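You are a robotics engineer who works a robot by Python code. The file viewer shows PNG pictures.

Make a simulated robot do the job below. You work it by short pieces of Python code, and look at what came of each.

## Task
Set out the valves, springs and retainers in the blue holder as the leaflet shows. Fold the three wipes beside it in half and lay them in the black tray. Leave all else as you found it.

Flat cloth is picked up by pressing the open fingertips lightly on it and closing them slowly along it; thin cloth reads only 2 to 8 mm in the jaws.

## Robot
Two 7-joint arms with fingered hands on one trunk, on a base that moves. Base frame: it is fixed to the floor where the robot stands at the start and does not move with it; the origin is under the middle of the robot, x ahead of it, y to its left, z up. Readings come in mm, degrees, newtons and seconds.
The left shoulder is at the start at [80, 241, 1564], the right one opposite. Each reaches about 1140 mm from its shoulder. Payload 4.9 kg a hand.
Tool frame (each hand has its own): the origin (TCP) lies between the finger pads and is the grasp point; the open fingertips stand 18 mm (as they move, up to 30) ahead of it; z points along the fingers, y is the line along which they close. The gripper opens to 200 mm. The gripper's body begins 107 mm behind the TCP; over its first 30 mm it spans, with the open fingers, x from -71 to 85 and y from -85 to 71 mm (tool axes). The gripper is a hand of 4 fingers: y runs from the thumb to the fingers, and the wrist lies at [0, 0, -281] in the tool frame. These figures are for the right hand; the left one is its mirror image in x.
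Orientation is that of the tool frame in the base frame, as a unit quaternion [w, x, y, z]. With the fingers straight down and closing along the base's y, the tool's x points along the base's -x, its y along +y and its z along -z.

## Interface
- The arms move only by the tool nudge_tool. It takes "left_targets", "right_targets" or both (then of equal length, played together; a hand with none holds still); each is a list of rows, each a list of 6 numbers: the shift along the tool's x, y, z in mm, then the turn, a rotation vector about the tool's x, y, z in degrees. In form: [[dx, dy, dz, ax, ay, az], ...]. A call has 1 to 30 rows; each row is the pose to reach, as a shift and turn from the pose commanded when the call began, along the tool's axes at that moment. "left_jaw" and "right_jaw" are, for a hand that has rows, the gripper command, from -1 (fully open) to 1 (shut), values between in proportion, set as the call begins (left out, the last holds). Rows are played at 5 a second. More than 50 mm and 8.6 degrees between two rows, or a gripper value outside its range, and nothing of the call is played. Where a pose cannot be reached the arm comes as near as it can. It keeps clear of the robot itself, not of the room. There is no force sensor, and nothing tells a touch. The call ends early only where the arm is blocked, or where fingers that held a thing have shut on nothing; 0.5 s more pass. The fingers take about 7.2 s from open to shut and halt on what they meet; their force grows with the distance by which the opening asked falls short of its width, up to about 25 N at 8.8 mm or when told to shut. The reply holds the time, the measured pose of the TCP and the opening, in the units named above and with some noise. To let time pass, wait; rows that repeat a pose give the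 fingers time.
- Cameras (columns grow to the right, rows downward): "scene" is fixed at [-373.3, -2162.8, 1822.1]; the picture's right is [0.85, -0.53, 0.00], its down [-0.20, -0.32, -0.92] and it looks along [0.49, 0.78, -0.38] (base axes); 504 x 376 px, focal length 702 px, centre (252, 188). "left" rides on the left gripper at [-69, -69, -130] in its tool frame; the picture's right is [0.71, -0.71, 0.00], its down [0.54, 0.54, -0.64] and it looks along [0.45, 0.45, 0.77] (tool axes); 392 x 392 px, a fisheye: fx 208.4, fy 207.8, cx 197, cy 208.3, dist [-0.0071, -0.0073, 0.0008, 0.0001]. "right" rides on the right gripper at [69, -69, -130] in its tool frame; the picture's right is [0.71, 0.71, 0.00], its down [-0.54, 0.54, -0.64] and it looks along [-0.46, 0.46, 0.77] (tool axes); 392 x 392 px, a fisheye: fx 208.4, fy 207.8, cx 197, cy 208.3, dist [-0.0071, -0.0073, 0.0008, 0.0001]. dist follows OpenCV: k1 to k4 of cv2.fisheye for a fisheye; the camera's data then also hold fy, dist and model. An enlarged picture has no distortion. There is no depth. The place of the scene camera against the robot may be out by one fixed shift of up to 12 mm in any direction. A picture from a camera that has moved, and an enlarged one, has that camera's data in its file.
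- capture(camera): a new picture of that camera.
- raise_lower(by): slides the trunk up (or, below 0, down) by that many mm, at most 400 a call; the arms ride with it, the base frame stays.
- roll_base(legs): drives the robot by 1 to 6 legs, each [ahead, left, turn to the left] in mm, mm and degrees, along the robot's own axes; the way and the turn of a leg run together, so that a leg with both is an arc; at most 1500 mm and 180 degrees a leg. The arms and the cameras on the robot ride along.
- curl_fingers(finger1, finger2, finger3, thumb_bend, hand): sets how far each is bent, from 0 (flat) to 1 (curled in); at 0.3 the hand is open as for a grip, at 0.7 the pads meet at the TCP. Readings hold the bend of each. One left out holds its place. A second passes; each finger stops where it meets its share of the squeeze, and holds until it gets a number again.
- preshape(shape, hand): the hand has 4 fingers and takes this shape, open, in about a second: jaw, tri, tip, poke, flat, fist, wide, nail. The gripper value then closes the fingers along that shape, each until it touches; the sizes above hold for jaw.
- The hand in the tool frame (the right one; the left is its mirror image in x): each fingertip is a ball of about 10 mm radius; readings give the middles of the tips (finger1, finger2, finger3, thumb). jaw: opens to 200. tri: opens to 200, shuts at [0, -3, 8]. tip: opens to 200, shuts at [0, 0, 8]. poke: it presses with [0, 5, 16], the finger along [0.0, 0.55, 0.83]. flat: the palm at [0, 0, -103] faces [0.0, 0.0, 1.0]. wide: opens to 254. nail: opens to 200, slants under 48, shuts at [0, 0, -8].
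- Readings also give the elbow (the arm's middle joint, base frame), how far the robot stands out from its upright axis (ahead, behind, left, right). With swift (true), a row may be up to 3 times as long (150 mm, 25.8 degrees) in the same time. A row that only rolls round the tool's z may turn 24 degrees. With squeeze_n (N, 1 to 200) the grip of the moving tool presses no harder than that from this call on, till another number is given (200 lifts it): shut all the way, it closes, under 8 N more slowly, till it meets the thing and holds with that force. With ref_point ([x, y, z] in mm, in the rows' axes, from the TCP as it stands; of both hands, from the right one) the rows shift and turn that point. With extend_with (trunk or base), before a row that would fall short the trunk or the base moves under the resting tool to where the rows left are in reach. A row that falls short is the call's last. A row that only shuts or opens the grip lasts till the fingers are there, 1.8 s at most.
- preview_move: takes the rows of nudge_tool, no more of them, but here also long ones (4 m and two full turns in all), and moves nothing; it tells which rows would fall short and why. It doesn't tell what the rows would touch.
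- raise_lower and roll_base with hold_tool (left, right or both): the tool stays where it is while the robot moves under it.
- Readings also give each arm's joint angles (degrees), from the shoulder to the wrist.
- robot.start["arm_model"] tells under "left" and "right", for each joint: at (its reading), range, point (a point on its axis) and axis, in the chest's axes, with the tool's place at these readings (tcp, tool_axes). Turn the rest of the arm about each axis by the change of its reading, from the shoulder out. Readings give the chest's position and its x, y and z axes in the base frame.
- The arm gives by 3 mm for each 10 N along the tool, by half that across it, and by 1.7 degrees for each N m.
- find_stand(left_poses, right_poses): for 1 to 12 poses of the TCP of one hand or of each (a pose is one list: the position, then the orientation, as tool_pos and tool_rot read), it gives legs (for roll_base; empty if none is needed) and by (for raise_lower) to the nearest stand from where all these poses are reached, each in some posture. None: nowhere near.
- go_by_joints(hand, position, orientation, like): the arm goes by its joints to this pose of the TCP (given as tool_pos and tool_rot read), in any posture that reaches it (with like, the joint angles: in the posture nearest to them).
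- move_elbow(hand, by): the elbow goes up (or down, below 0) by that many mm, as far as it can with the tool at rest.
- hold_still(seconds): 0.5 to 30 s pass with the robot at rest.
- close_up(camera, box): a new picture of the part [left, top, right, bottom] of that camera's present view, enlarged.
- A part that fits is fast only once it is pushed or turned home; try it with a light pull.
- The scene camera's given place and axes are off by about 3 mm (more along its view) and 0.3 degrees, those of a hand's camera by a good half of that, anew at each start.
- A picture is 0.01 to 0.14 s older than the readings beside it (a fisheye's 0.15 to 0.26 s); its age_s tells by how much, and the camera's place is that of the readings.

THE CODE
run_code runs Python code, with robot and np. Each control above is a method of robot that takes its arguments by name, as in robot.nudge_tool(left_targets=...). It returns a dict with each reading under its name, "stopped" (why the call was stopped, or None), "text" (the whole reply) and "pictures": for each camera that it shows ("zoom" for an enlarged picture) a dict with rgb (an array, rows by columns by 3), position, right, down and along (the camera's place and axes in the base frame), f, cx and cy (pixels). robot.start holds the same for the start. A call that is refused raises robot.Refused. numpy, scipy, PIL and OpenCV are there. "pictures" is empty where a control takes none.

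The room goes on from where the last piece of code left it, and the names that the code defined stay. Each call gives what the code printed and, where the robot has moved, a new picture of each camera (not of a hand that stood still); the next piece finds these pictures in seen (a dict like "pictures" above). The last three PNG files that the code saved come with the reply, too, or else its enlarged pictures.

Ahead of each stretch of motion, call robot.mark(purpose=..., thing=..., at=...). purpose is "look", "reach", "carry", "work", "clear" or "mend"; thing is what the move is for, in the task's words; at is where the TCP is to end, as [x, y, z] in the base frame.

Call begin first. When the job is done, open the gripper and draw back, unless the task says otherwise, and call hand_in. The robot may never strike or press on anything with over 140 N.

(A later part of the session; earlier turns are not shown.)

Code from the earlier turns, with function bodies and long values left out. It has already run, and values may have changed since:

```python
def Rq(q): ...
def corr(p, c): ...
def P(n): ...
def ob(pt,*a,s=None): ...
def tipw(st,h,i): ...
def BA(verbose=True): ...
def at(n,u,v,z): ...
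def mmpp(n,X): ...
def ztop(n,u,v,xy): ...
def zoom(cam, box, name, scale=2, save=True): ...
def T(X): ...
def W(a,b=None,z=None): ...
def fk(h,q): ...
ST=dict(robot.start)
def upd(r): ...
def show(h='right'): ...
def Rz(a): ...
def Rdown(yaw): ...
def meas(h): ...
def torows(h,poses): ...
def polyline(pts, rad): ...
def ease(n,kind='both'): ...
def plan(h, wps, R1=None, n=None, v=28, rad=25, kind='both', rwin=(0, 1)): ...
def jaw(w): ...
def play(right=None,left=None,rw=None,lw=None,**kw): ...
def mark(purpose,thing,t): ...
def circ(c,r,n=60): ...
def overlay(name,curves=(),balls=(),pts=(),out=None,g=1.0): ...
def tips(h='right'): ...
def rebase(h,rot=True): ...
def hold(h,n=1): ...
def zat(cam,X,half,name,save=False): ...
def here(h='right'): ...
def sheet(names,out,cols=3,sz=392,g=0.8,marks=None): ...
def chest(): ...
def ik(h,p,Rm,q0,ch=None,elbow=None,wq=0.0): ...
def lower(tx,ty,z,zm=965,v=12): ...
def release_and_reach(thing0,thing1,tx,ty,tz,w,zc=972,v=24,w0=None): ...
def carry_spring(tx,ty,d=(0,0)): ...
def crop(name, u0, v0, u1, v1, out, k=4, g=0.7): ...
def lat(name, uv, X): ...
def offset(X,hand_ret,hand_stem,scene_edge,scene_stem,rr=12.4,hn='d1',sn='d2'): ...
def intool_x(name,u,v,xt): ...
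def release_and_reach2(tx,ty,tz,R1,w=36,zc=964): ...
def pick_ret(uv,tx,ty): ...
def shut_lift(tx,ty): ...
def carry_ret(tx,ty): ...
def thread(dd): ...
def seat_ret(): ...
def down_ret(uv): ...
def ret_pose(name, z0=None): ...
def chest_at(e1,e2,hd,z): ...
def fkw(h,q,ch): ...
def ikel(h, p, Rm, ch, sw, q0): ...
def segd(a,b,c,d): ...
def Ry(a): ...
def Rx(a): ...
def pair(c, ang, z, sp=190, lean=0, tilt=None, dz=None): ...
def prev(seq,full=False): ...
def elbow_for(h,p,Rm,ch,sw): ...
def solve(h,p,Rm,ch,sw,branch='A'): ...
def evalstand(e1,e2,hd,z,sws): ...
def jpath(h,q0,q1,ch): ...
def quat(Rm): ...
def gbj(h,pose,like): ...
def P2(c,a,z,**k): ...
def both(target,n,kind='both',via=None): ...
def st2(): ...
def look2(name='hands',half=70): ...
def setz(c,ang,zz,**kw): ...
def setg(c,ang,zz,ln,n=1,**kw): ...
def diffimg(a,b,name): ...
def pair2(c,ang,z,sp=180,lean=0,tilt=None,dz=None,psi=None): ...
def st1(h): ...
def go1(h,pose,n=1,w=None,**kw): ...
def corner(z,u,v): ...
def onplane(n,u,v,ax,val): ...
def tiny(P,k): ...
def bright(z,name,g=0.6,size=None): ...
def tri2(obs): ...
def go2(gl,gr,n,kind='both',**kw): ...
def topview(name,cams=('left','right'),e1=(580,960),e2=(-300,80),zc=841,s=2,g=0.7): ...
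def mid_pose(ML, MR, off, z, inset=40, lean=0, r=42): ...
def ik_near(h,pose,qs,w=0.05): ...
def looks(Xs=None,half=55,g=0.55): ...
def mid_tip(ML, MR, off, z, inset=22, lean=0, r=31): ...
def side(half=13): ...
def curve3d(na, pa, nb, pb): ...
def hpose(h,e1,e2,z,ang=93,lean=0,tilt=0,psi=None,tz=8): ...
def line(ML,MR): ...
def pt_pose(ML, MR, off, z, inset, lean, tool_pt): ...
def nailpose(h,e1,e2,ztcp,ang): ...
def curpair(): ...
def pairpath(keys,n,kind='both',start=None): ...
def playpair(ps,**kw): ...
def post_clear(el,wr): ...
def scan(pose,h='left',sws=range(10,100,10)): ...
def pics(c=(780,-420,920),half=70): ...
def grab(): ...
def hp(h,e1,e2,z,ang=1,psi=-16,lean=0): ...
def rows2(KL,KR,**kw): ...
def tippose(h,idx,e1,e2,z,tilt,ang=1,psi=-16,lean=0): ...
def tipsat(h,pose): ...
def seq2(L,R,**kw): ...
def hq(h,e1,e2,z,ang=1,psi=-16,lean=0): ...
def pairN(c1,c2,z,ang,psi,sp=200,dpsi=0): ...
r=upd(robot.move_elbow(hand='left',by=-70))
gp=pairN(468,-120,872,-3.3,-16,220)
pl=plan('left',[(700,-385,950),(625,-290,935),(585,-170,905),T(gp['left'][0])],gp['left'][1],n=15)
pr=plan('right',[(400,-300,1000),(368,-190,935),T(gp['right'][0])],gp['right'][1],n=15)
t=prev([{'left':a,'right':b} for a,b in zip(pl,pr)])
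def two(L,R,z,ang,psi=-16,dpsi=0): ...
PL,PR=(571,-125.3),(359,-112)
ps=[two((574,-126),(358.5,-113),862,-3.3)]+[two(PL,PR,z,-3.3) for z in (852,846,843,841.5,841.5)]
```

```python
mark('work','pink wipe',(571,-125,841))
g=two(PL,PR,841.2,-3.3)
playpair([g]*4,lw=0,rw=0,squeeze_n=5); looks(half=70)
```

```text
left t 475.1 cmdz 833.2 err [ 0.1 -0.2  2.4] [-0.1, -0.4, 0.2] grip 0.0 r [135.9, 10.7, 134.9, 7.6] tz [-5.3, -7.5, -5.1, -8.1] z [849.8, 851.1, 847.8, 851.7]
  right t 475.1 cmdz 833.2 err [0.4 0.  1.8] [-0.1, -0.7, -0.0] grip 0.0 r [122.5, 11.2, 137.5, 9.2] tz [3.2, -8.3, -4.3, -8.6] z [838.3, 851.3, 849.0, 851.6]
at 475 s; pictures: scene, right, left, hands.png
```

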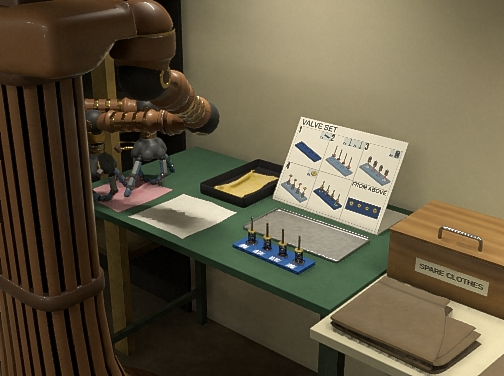

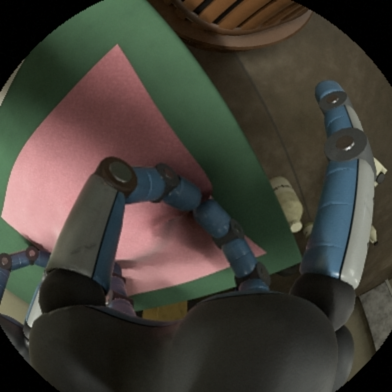

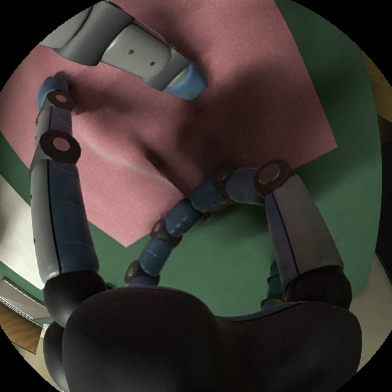

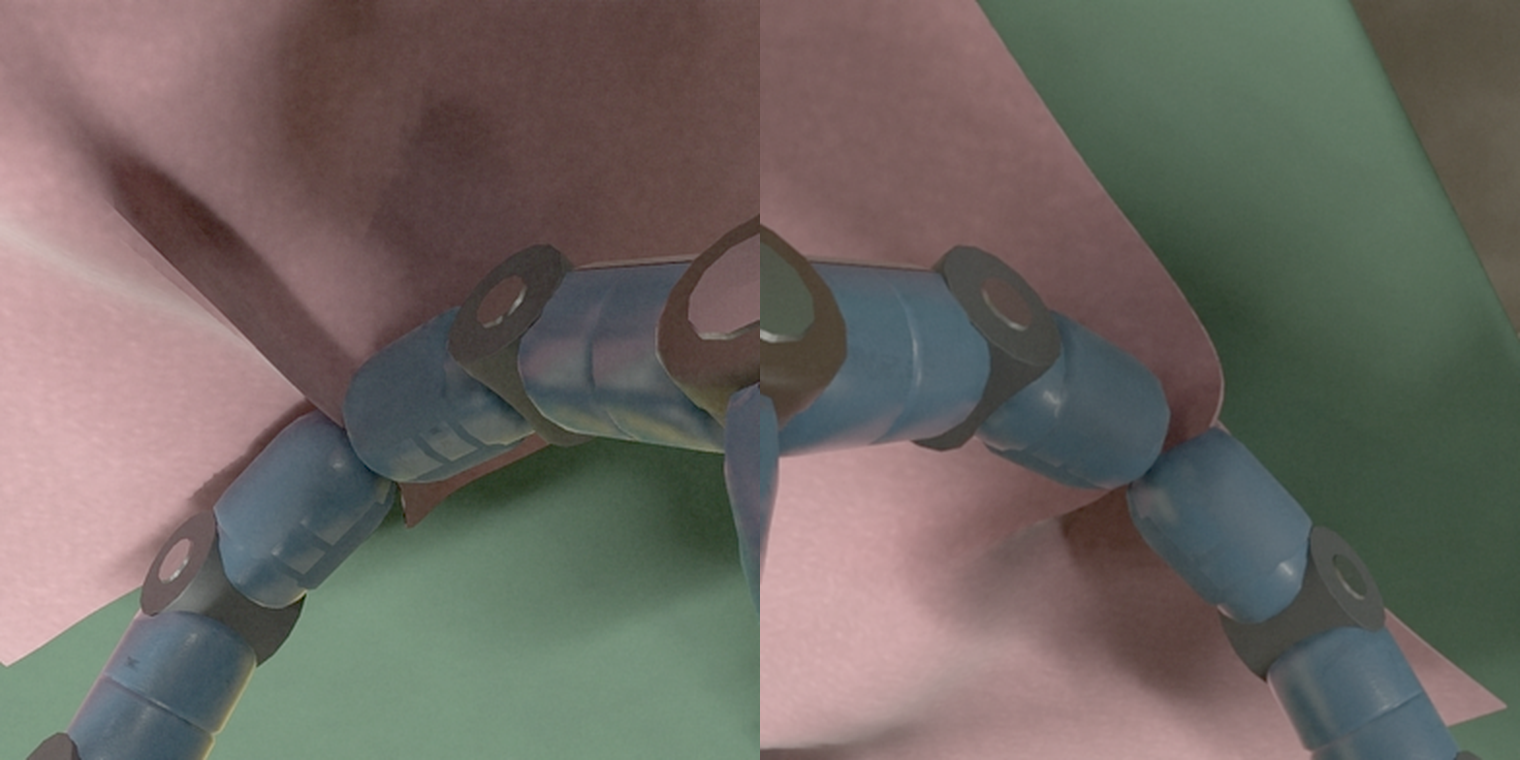

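```python
topview('tv',e1=(300,640),e2=(-290,40),zc=841,s=2)
looks(half=25,g=0.45)
z=zat('scene',W(470,-120,850),24,'b'); bright(z,'b',0.5)
```

```text
at 480 s; pictures: tv.png, hands.png, b.png
```

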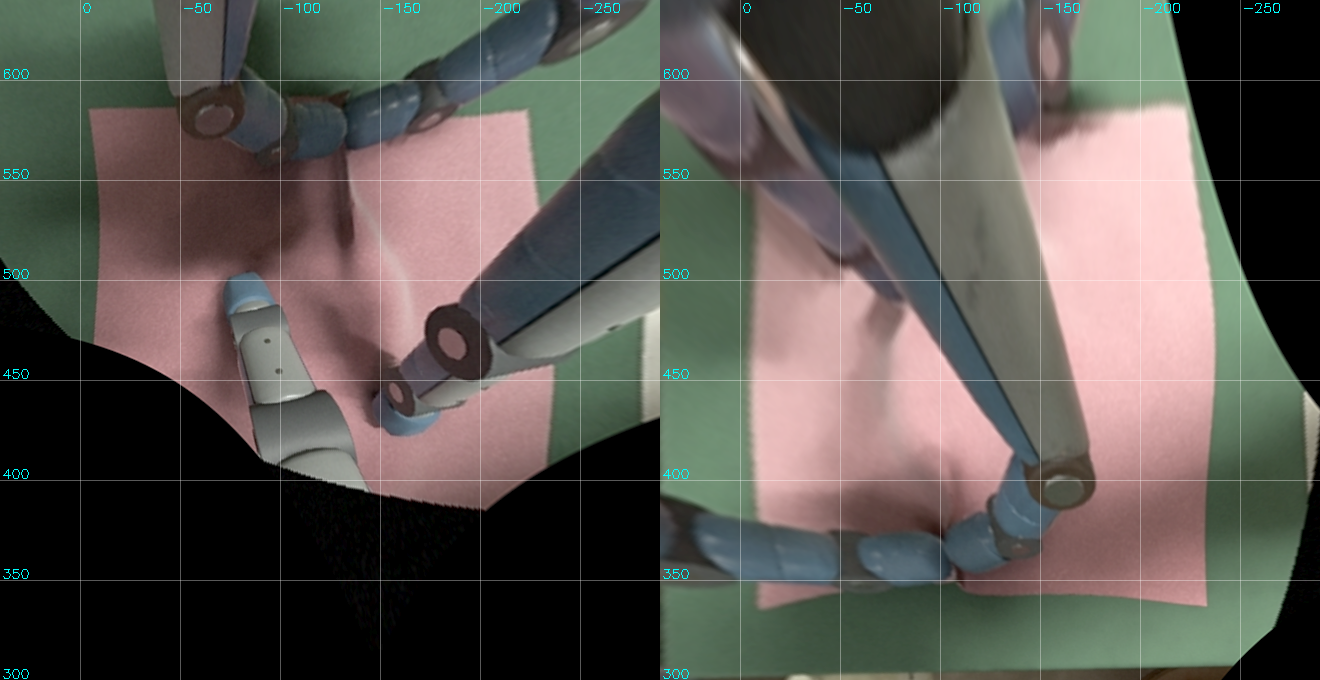

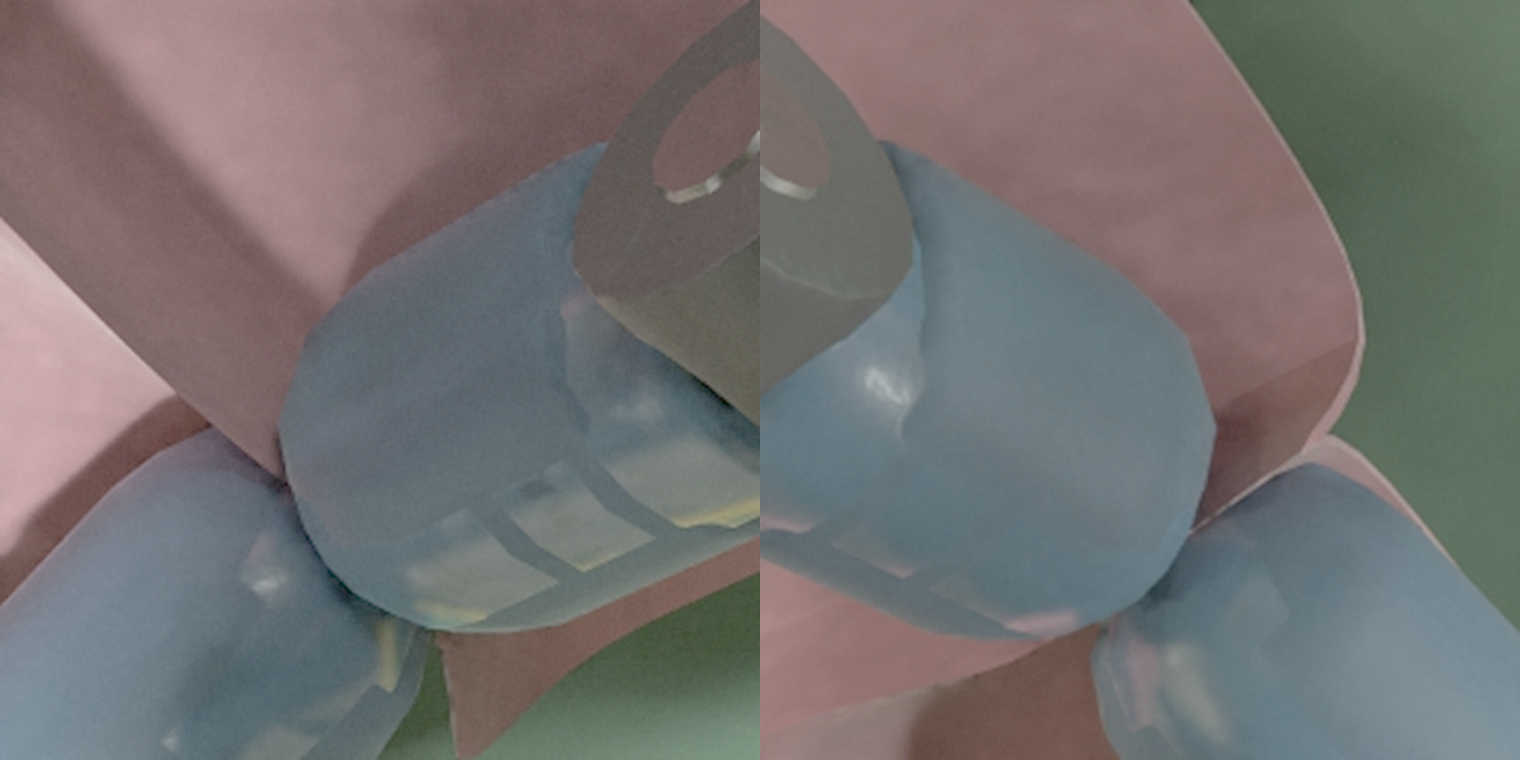

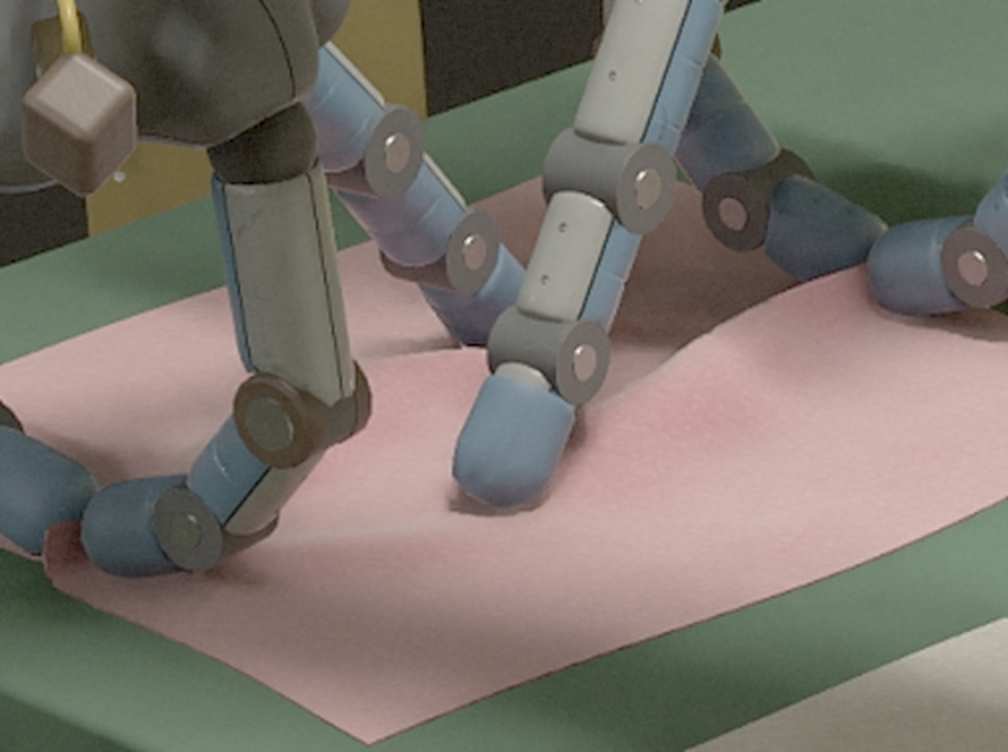

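```python
mark('mend','pink wipe',(571,-125,842))
def twol(L,R,z,ang,lean,psi=-16,dpsi=0): return {'left':hq('left',L[0],L[1],z[0],ang,psi-dpsi,lean),'right':hq('right',R[0],R[1],z[1],ang,psi+dpsi,lean)}
ps=[twol(PL,PR,(z,z),-3.3,l) for z,l in ((846,0.5),(849,1),(849,1.5),(849,2),(849,2),(849,2),(849,2))]
playpair(ps,lw=46,rw=46)
ps=[twol(PL,PR,z,-3.3,2) for z in ((845,845),(843,842.8),(842,841.8),(842,841.8))]
playpair(ps)
topview('tv',e1=(300,640),e2=(-290,40),zc=841,s=2)
z=zat('scene',W(470,-120,850),24,'b'); bright(z,'b',0.5)
```

```text
left t 481.4 cmdz 841.0 err [ 0.   0.4 -0.2] [-0.0, 0.1, 0.2] grip 46.9 r [146.4, 32.9, 145.8, 32.5] tz [-13.0, -7.8, -13.2, -8.0] z [861.6, 857.8, 862.2, 855.6]
  right t 481.4 cmdz 841.0 err [ 0.  -0.6 -0.2] [0.2, -0.2, -0.0] grip 46.9 r [146.5, 32.0, 145.6, 32.7] tz [-14.5, -7.6, -12.8, -7.5] z [862.7, 857.4, 862.2, 855.3]
  left t 482.5 cmdz 834.0 err [-0.4  0.4  0.6] [0.1, 0.1, 0.2] grip 46.8 r [146.4, 32.9, 145.8, 32.5] tz [-13.0, -7.8, -13.2, -7.9] z [855.3, 851.5, 856.1, 849.4]
  right t 482.5 cmdz 833.8 err [-0.4 -0.3  1. ] [0.3, -0.2, -0.0] grip 46.9 r [146.5, 32.0, 145.6, 32.7] tz [-14.5, -7.6, -12.8, -7.5] z [856.8, 851.4, 856.1, 849.3]
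at 483 s; pictures: scene, right, left, tv.png, b.png
```

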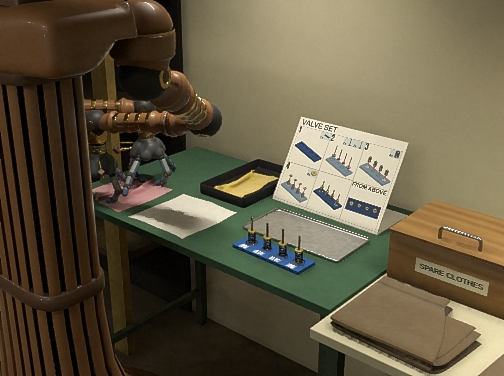

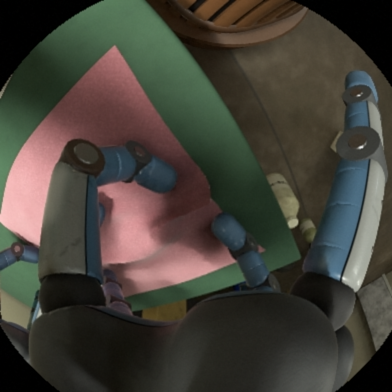

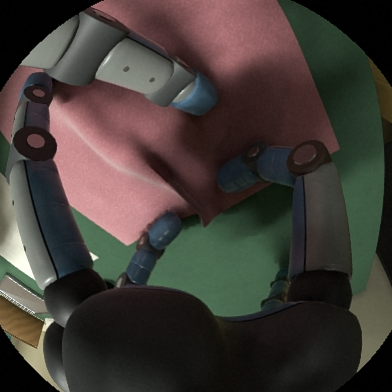

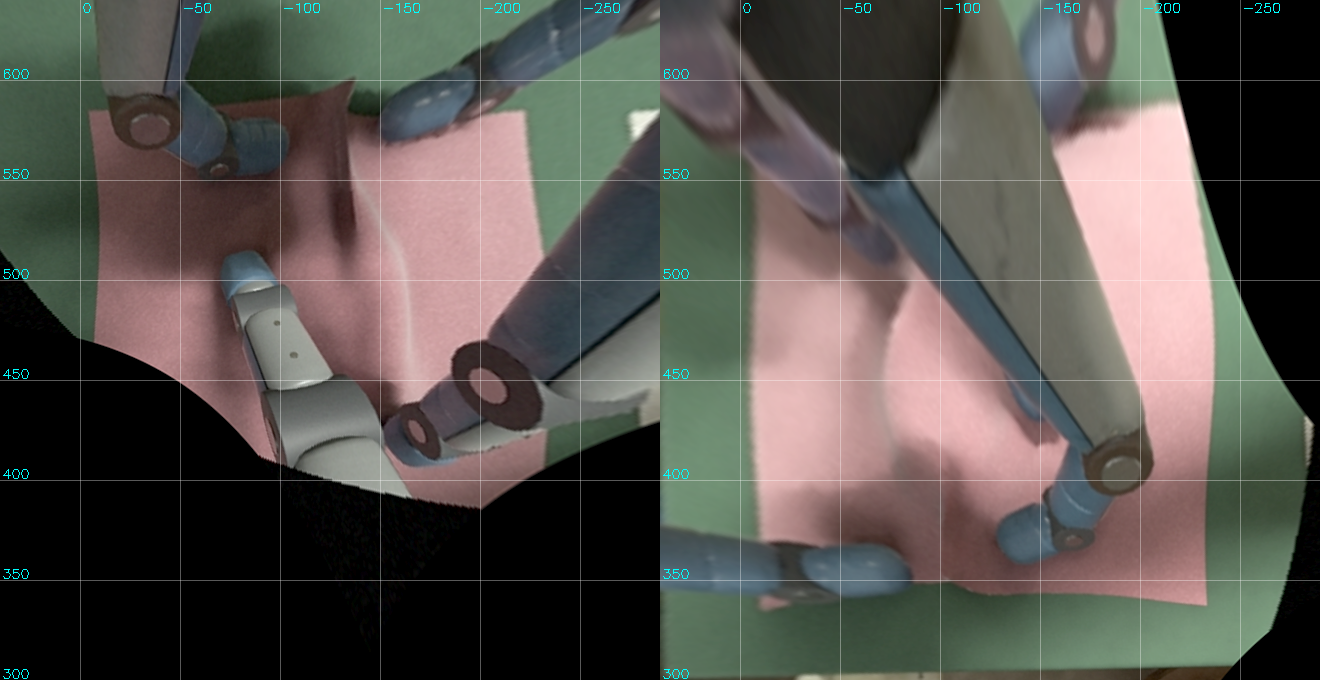

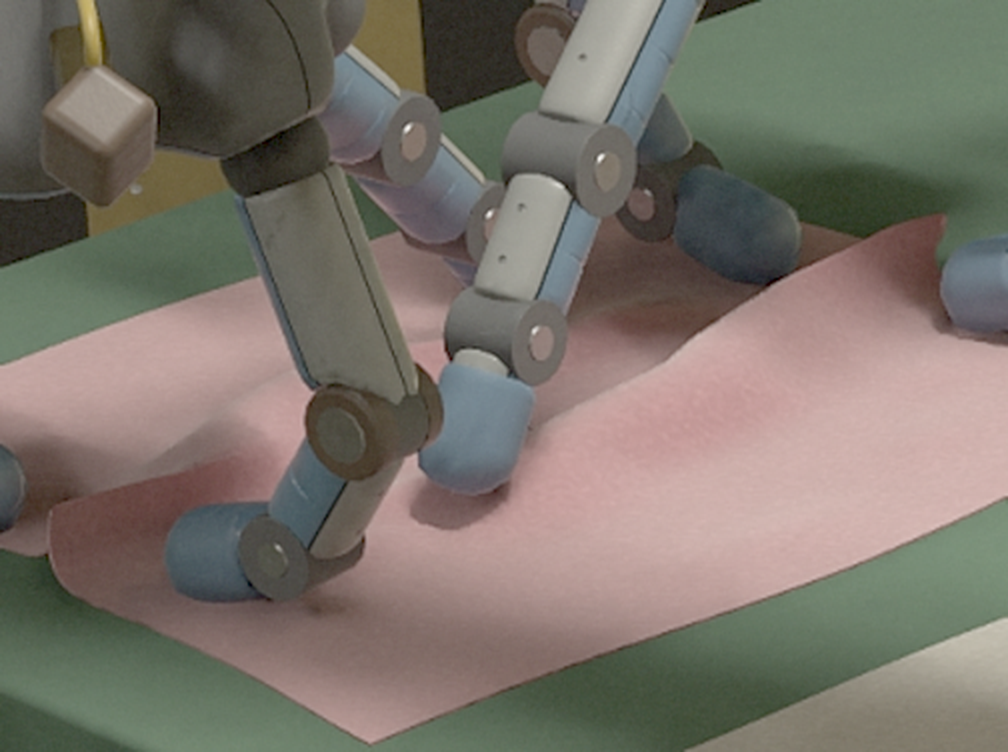

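```python
g=twol(PL,PR,(841.6,841.6),-3.3,2)
playpair([g]*3,lw=0,rw=0,squeeze_n=5)
topview('tv',e1=(300,640),e2=(-290,40),zc=841,s=2)
looks(half=45,g=0.45)
z=zat('scene',W(470,-120,850),24,'b'); bright(z,'b',0.5)
```

```text
left t 485.6 cmdz 833.6 err [ 0.1 -0.3  2. ] [-0.1, 0.0, 0.2] grip 0.0 r [135.8, 8.1, 134.9, 9.7] tz [-5.5, -6.1, -4.3, -7.6] z [849.0, 850.0, 848.0, 850.8]
  right t 485.6 cmdz 833.6 err [0.7 0.1 2.7] [-0.1, -0.6, 0.1] grip 0.0 r [122.5, 10.1, 135.2, 10.2] tz [2.9, -6.3, -4.4, -5.6] z [840.0, 851.0, 850.2, 849.5]
at 486 s; pictures: scene, right, left, tv.png, hands.png, b.png
```

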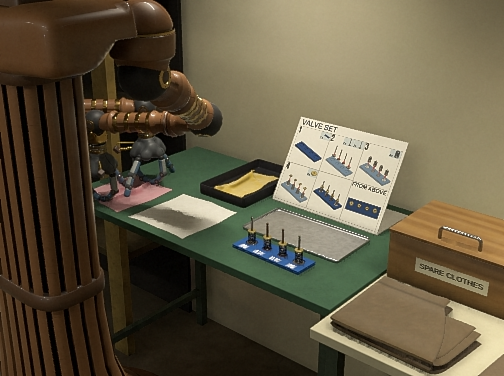

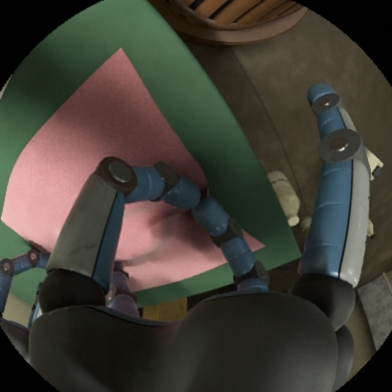

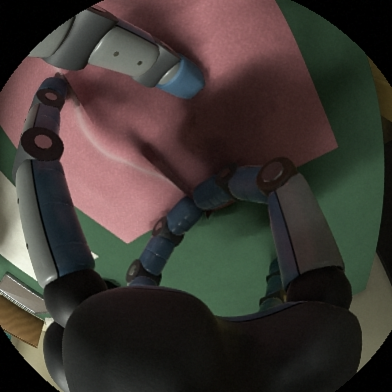

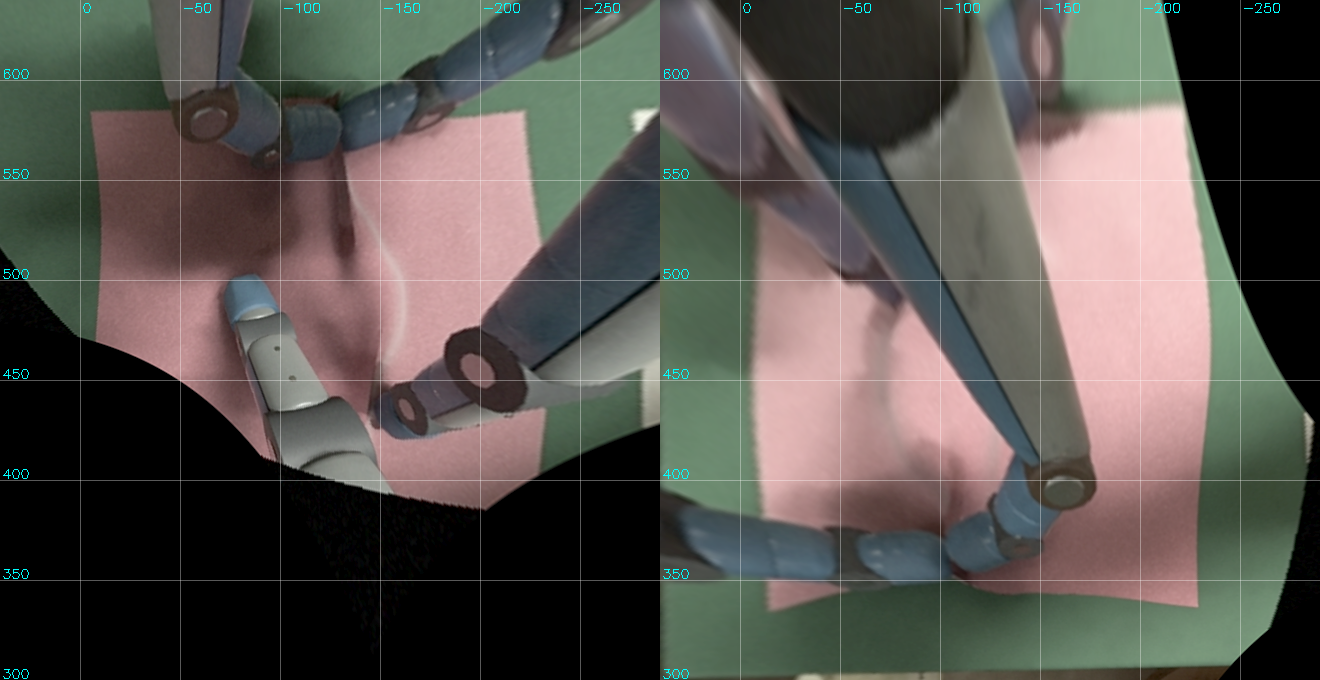

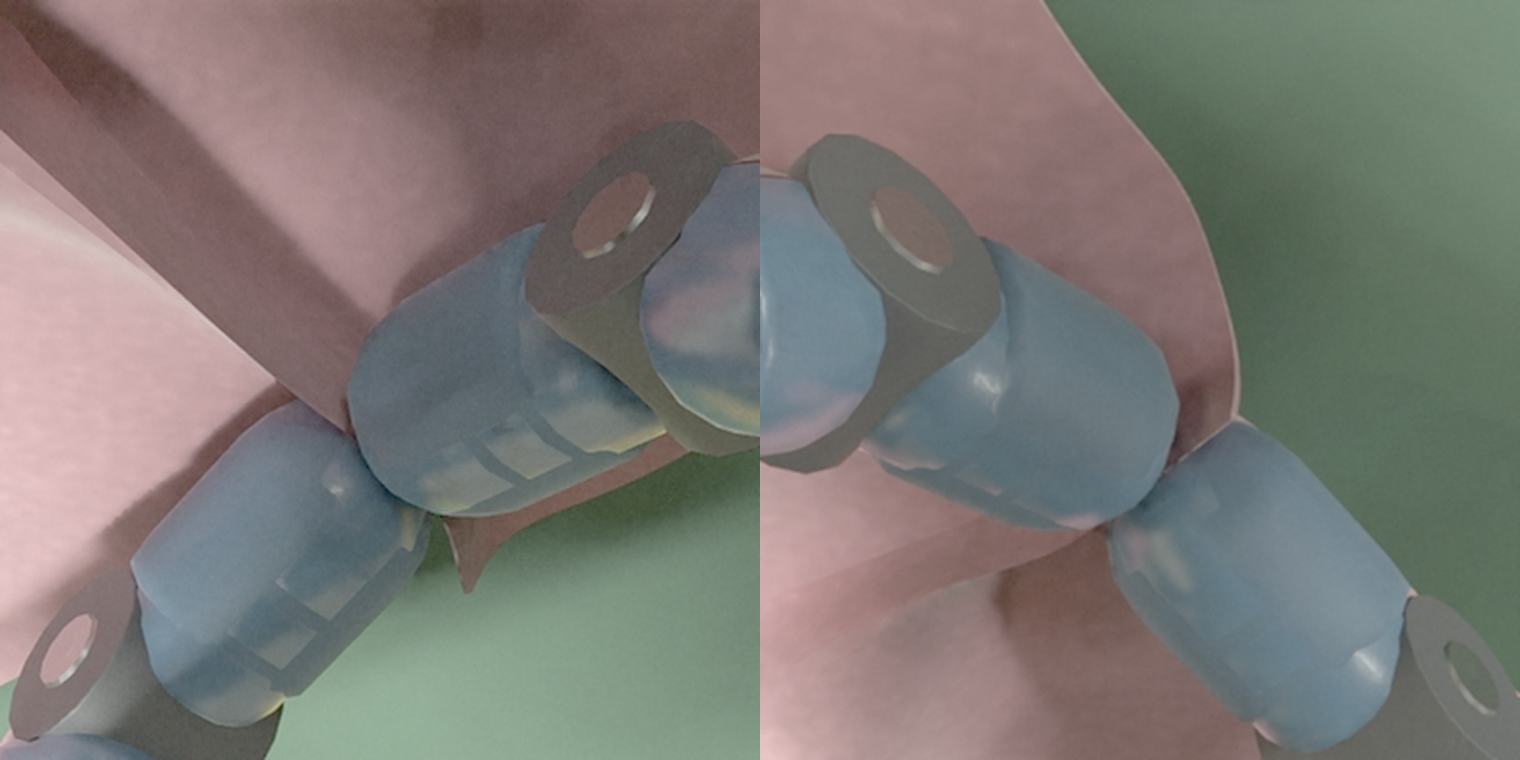

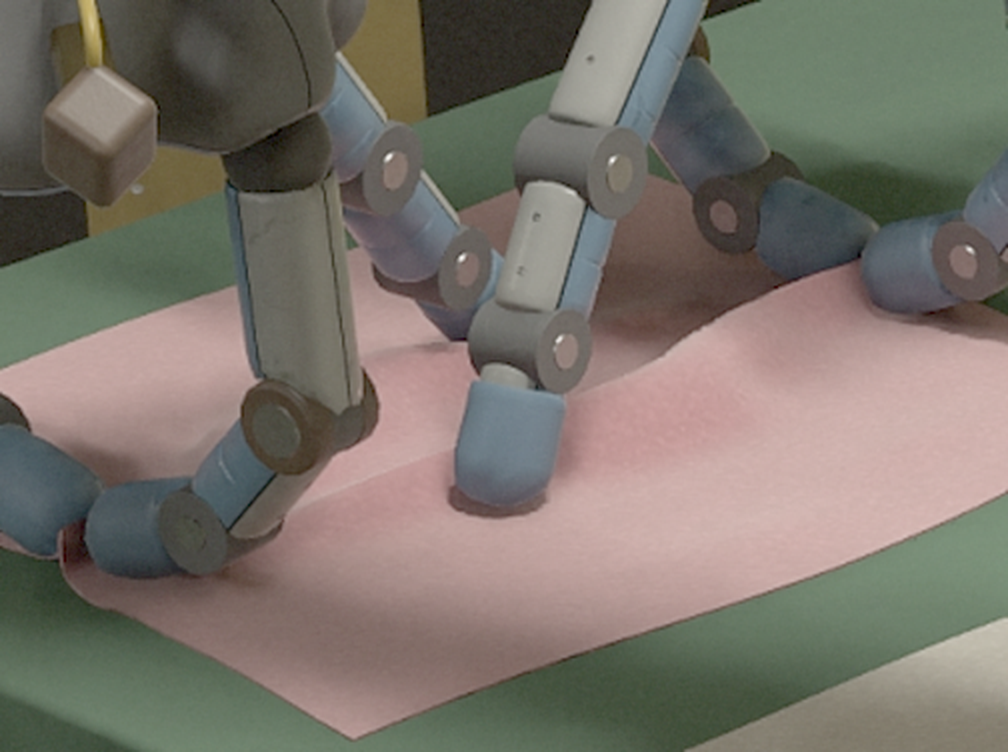

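```python
ps=[twol(PL,PR,(z,z),-3.3,2) for z in (845,849,853,854)]
playpair(ps)
looks(half=45,g=0.45)
z=zat('scene',W(470,-120,850),24,'b'); bright(z,'b',0.5)
```

```text
left t 487.4 cmdz 846.0 err [-0.3  0.2  0.2] [-0.0, 0.1, 0.2] grip 0.0 r [120.6, 8.1, 121.3, 9.7] tz [3.3, -6.1, 4.1, -7.6] z [850.8, 860.6, 850.2, 861.5]
  right t 487.4 cmdz 846.0 err [ 0.1 -0.1  0.4] [0.1, 0.2, -0.0] grip 0.0 r [121.8, 10.1, 130.3, 10.2] tz [3.4, -6.3, 0.1, -5.6] z [851.4, 861.0, 853.8, 859.7]
at 488 s; pictures: scene, right, left, hands.png, b.png
```

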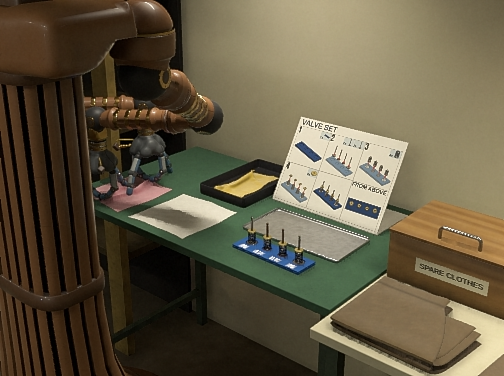

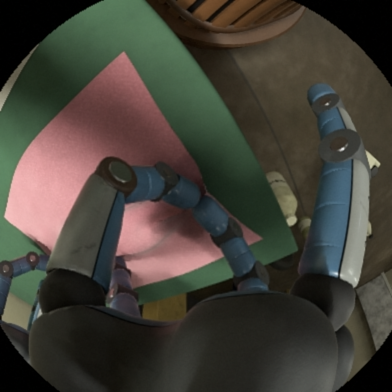

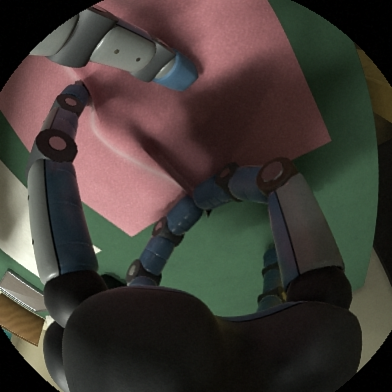

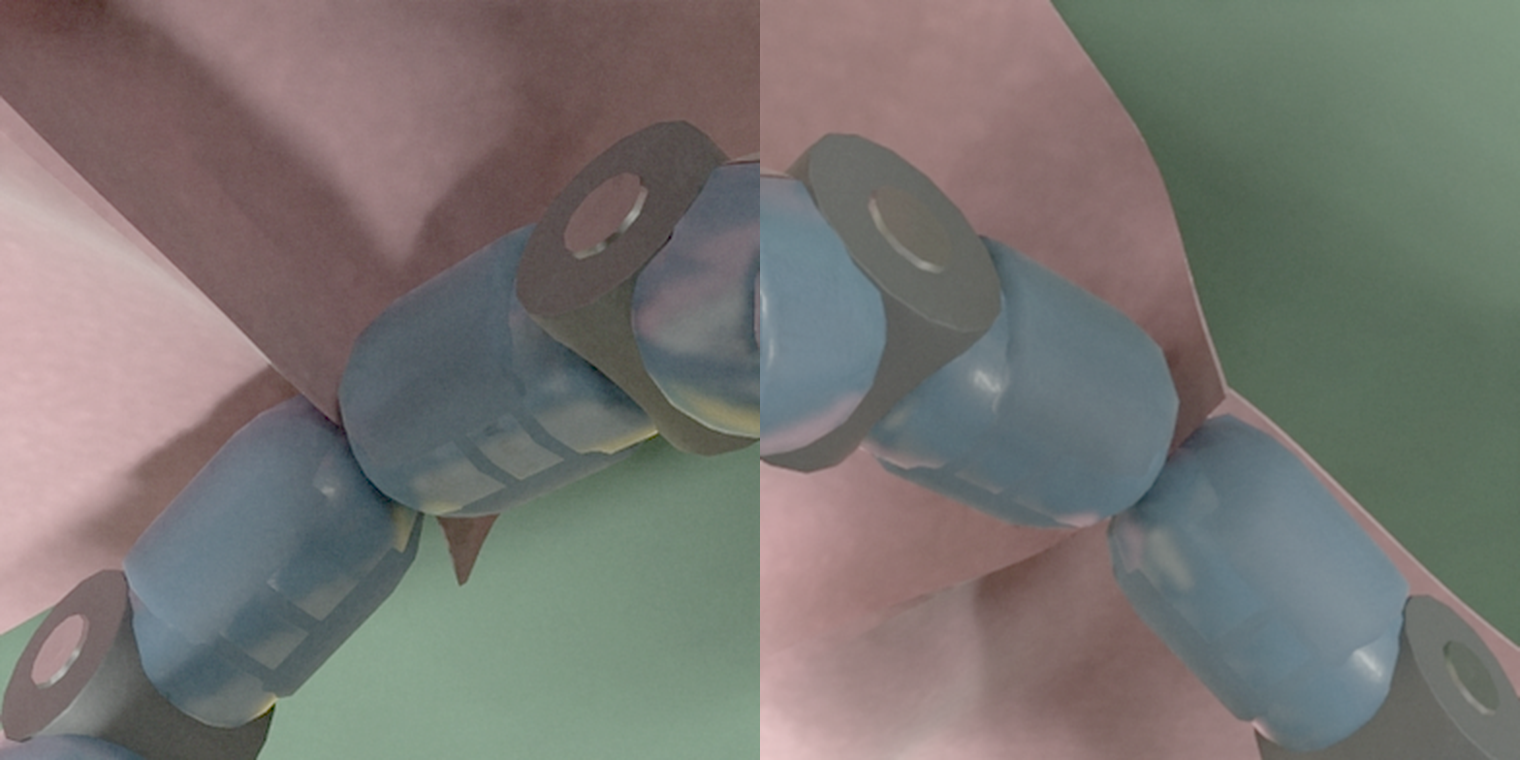

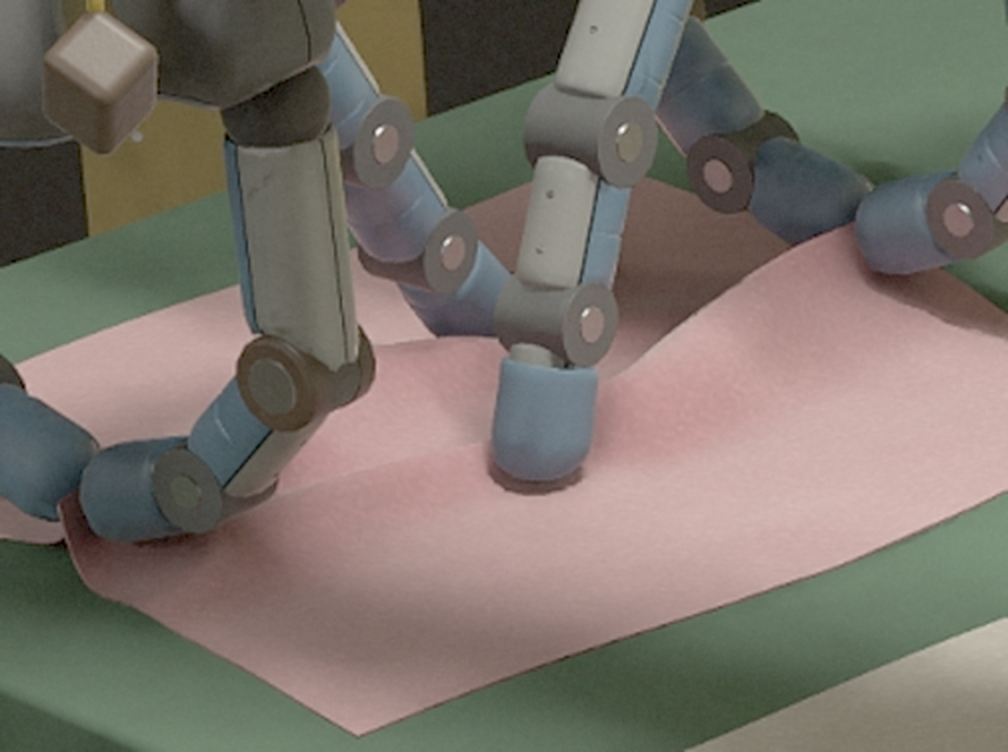

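```python
def Lp(e1,e2,z,lean=0,ang=-3.3): return hq('left',e1,e2,z,ang,-16,lean)
pl=[Lp(571,-125.3,z,l) for z,l in ((851,1),(850,0),(849,-1),(848,-2),(848,-2),(846,-2),(843,-2),(841.4,-2),(841.2,-2))]
pl+=[Lp(571+0.5*s,-125.3-26*s,841.2,-2) for s in np.linspace(0.125,1,8)]
pl+=[Lp(571,-151,846,-1.5),Lp(571,-150,856,-1)]
seq2(pl,None,lw=46)
topview('tv',e1=(300,640),e2=(-290,40),zc=841,s=2)
z=zat('scene',W(470,-120,850),24,'b'); bright(z,'b',0.5)
```

```text
left t 496.1 cmdz 848.0 err [-0.3 -0.1 -0.3] [-0.2, -0.3, 0.2] grip 49.5 r [146.7, 33.2, 145.9, 31.6] tz [-12.5, -7.0, -14.6, -7.7] z [868.9, 862.2, 869.6, 863.8]
at 496 s; pictures: scene, left, tv.png, b.png
```

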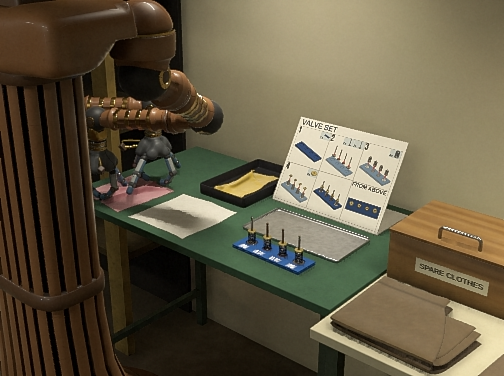

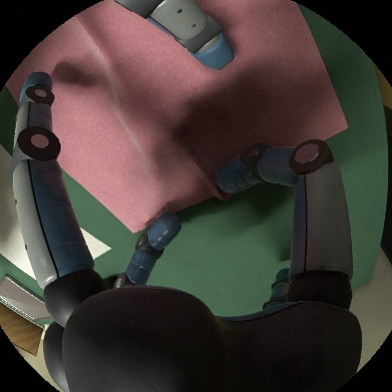

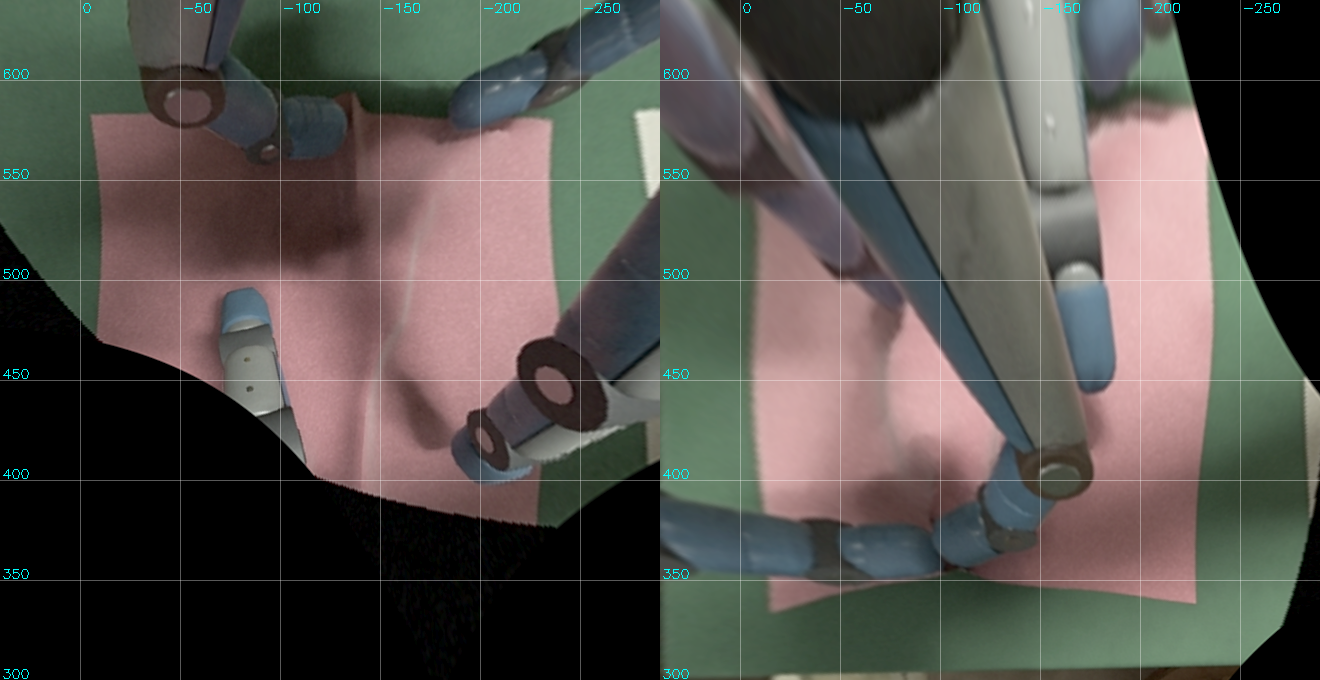

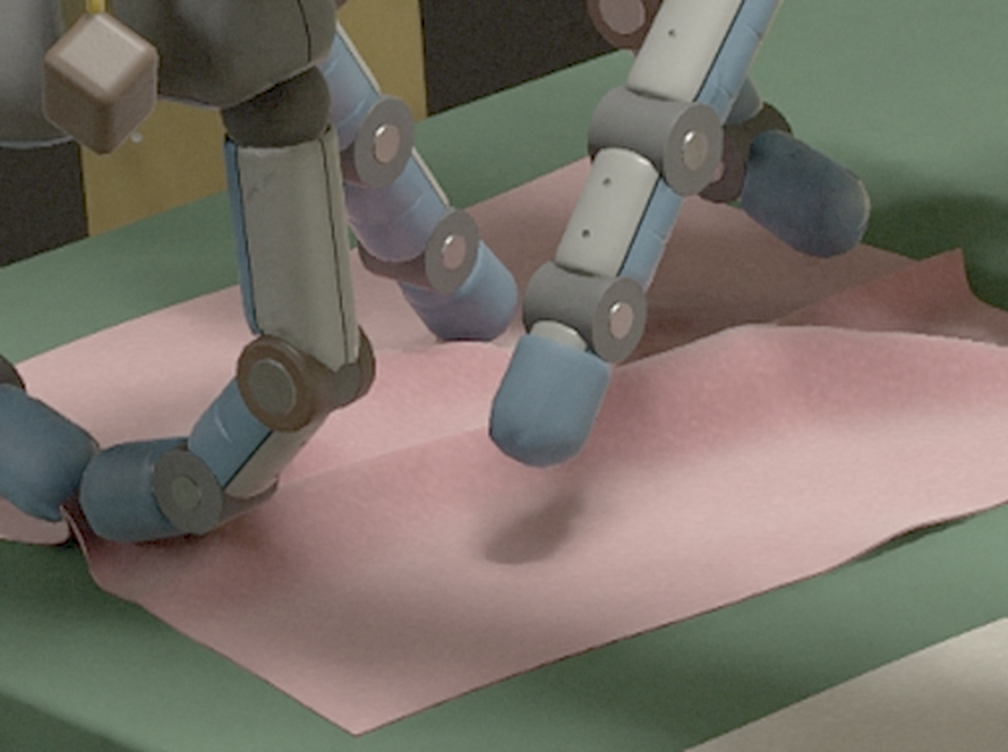

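```python
PL=(567,-103)
pl=[Lp(570,-142,860,-1),Lp(568,-120,862,-0.5),Lp(567,-105,858,0),Lp(*PL,851),Lp(*PL,845),Lp(*PL,842),Lp(*PL,841.0),Lp(*PL,841.0)]
seq2(pl,None)
z=zat('scene',W(520,-120,850),20,'b'); bright(z,'b',0.5)
topview('tv',cams=('left',),e1=(400,640),e2=(-290,40),zc=841,s=2)
```

```text
left t 502.4 cmdz 833.0 err [-0.2  0.5  0.4] [-0.1, -0.4, 0.1] grip 43.1 r [138.6, 29.1, 139.4, 31.4] tz [-8.2, -10.6, -7.1, -8.4] z [850.5, 852.1, 847.6, 849.7]
at 503 s; pictures: scene, left, b.png, tv.png
```

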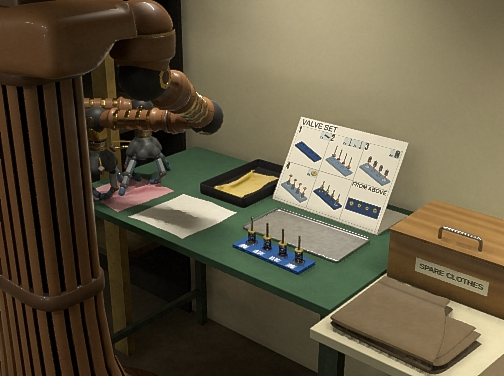

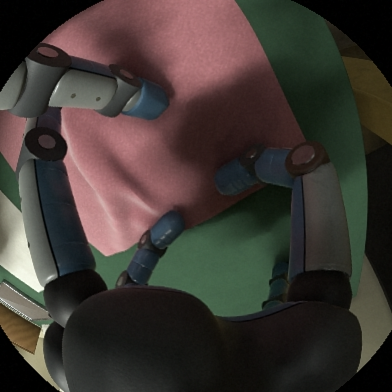

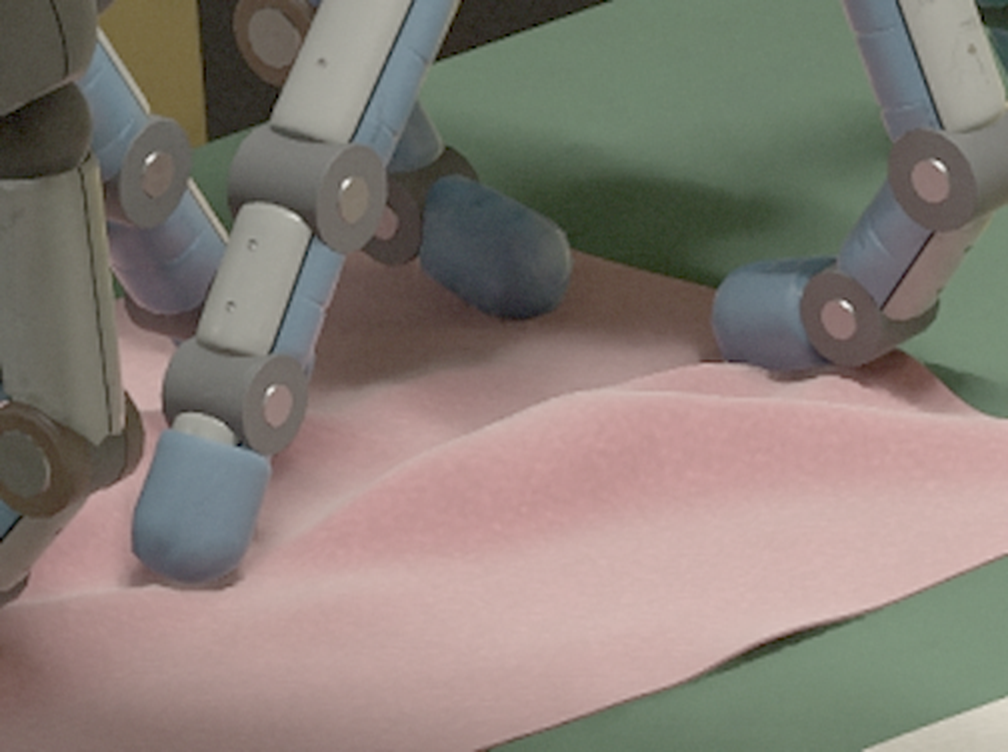

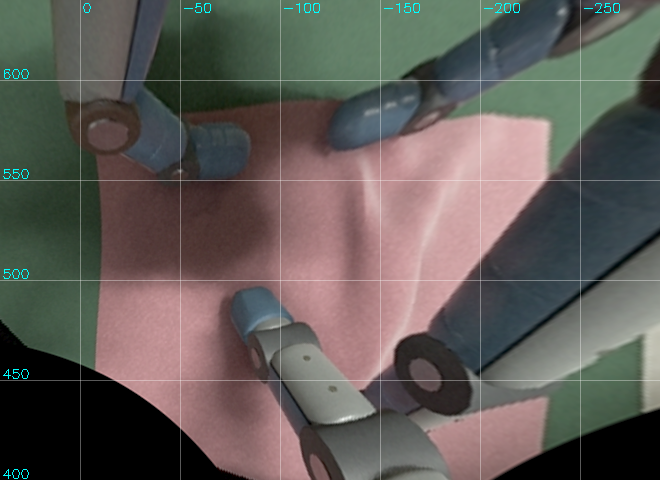

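```python
seq2([Lp(*PL,840.8)]*3,None,lw=0,squeeze_n=5)
z=zat('scene',W(520,-120,850),20,'b'); bright(z,'b',0.5)
topview('tv',cams=('left',),e1=(400,640),e2=(-290,40),zc=841,s=2); looks(half=45,g=0.45)
```

```text
left t 508.5 cmdz 832.8 err [0.2 0.3 2.7] [-0.1, -0.3, 0.1] grip 0.0 r [134.7, 11.2, 135.5, 8.7] tz [-4.9, -7.1, -5.1, -7.3] z [849.0, 850.6, 848.0, 850.8]
at 509 s; pictures: scene, left, b.png, tv.png, hands.png
```

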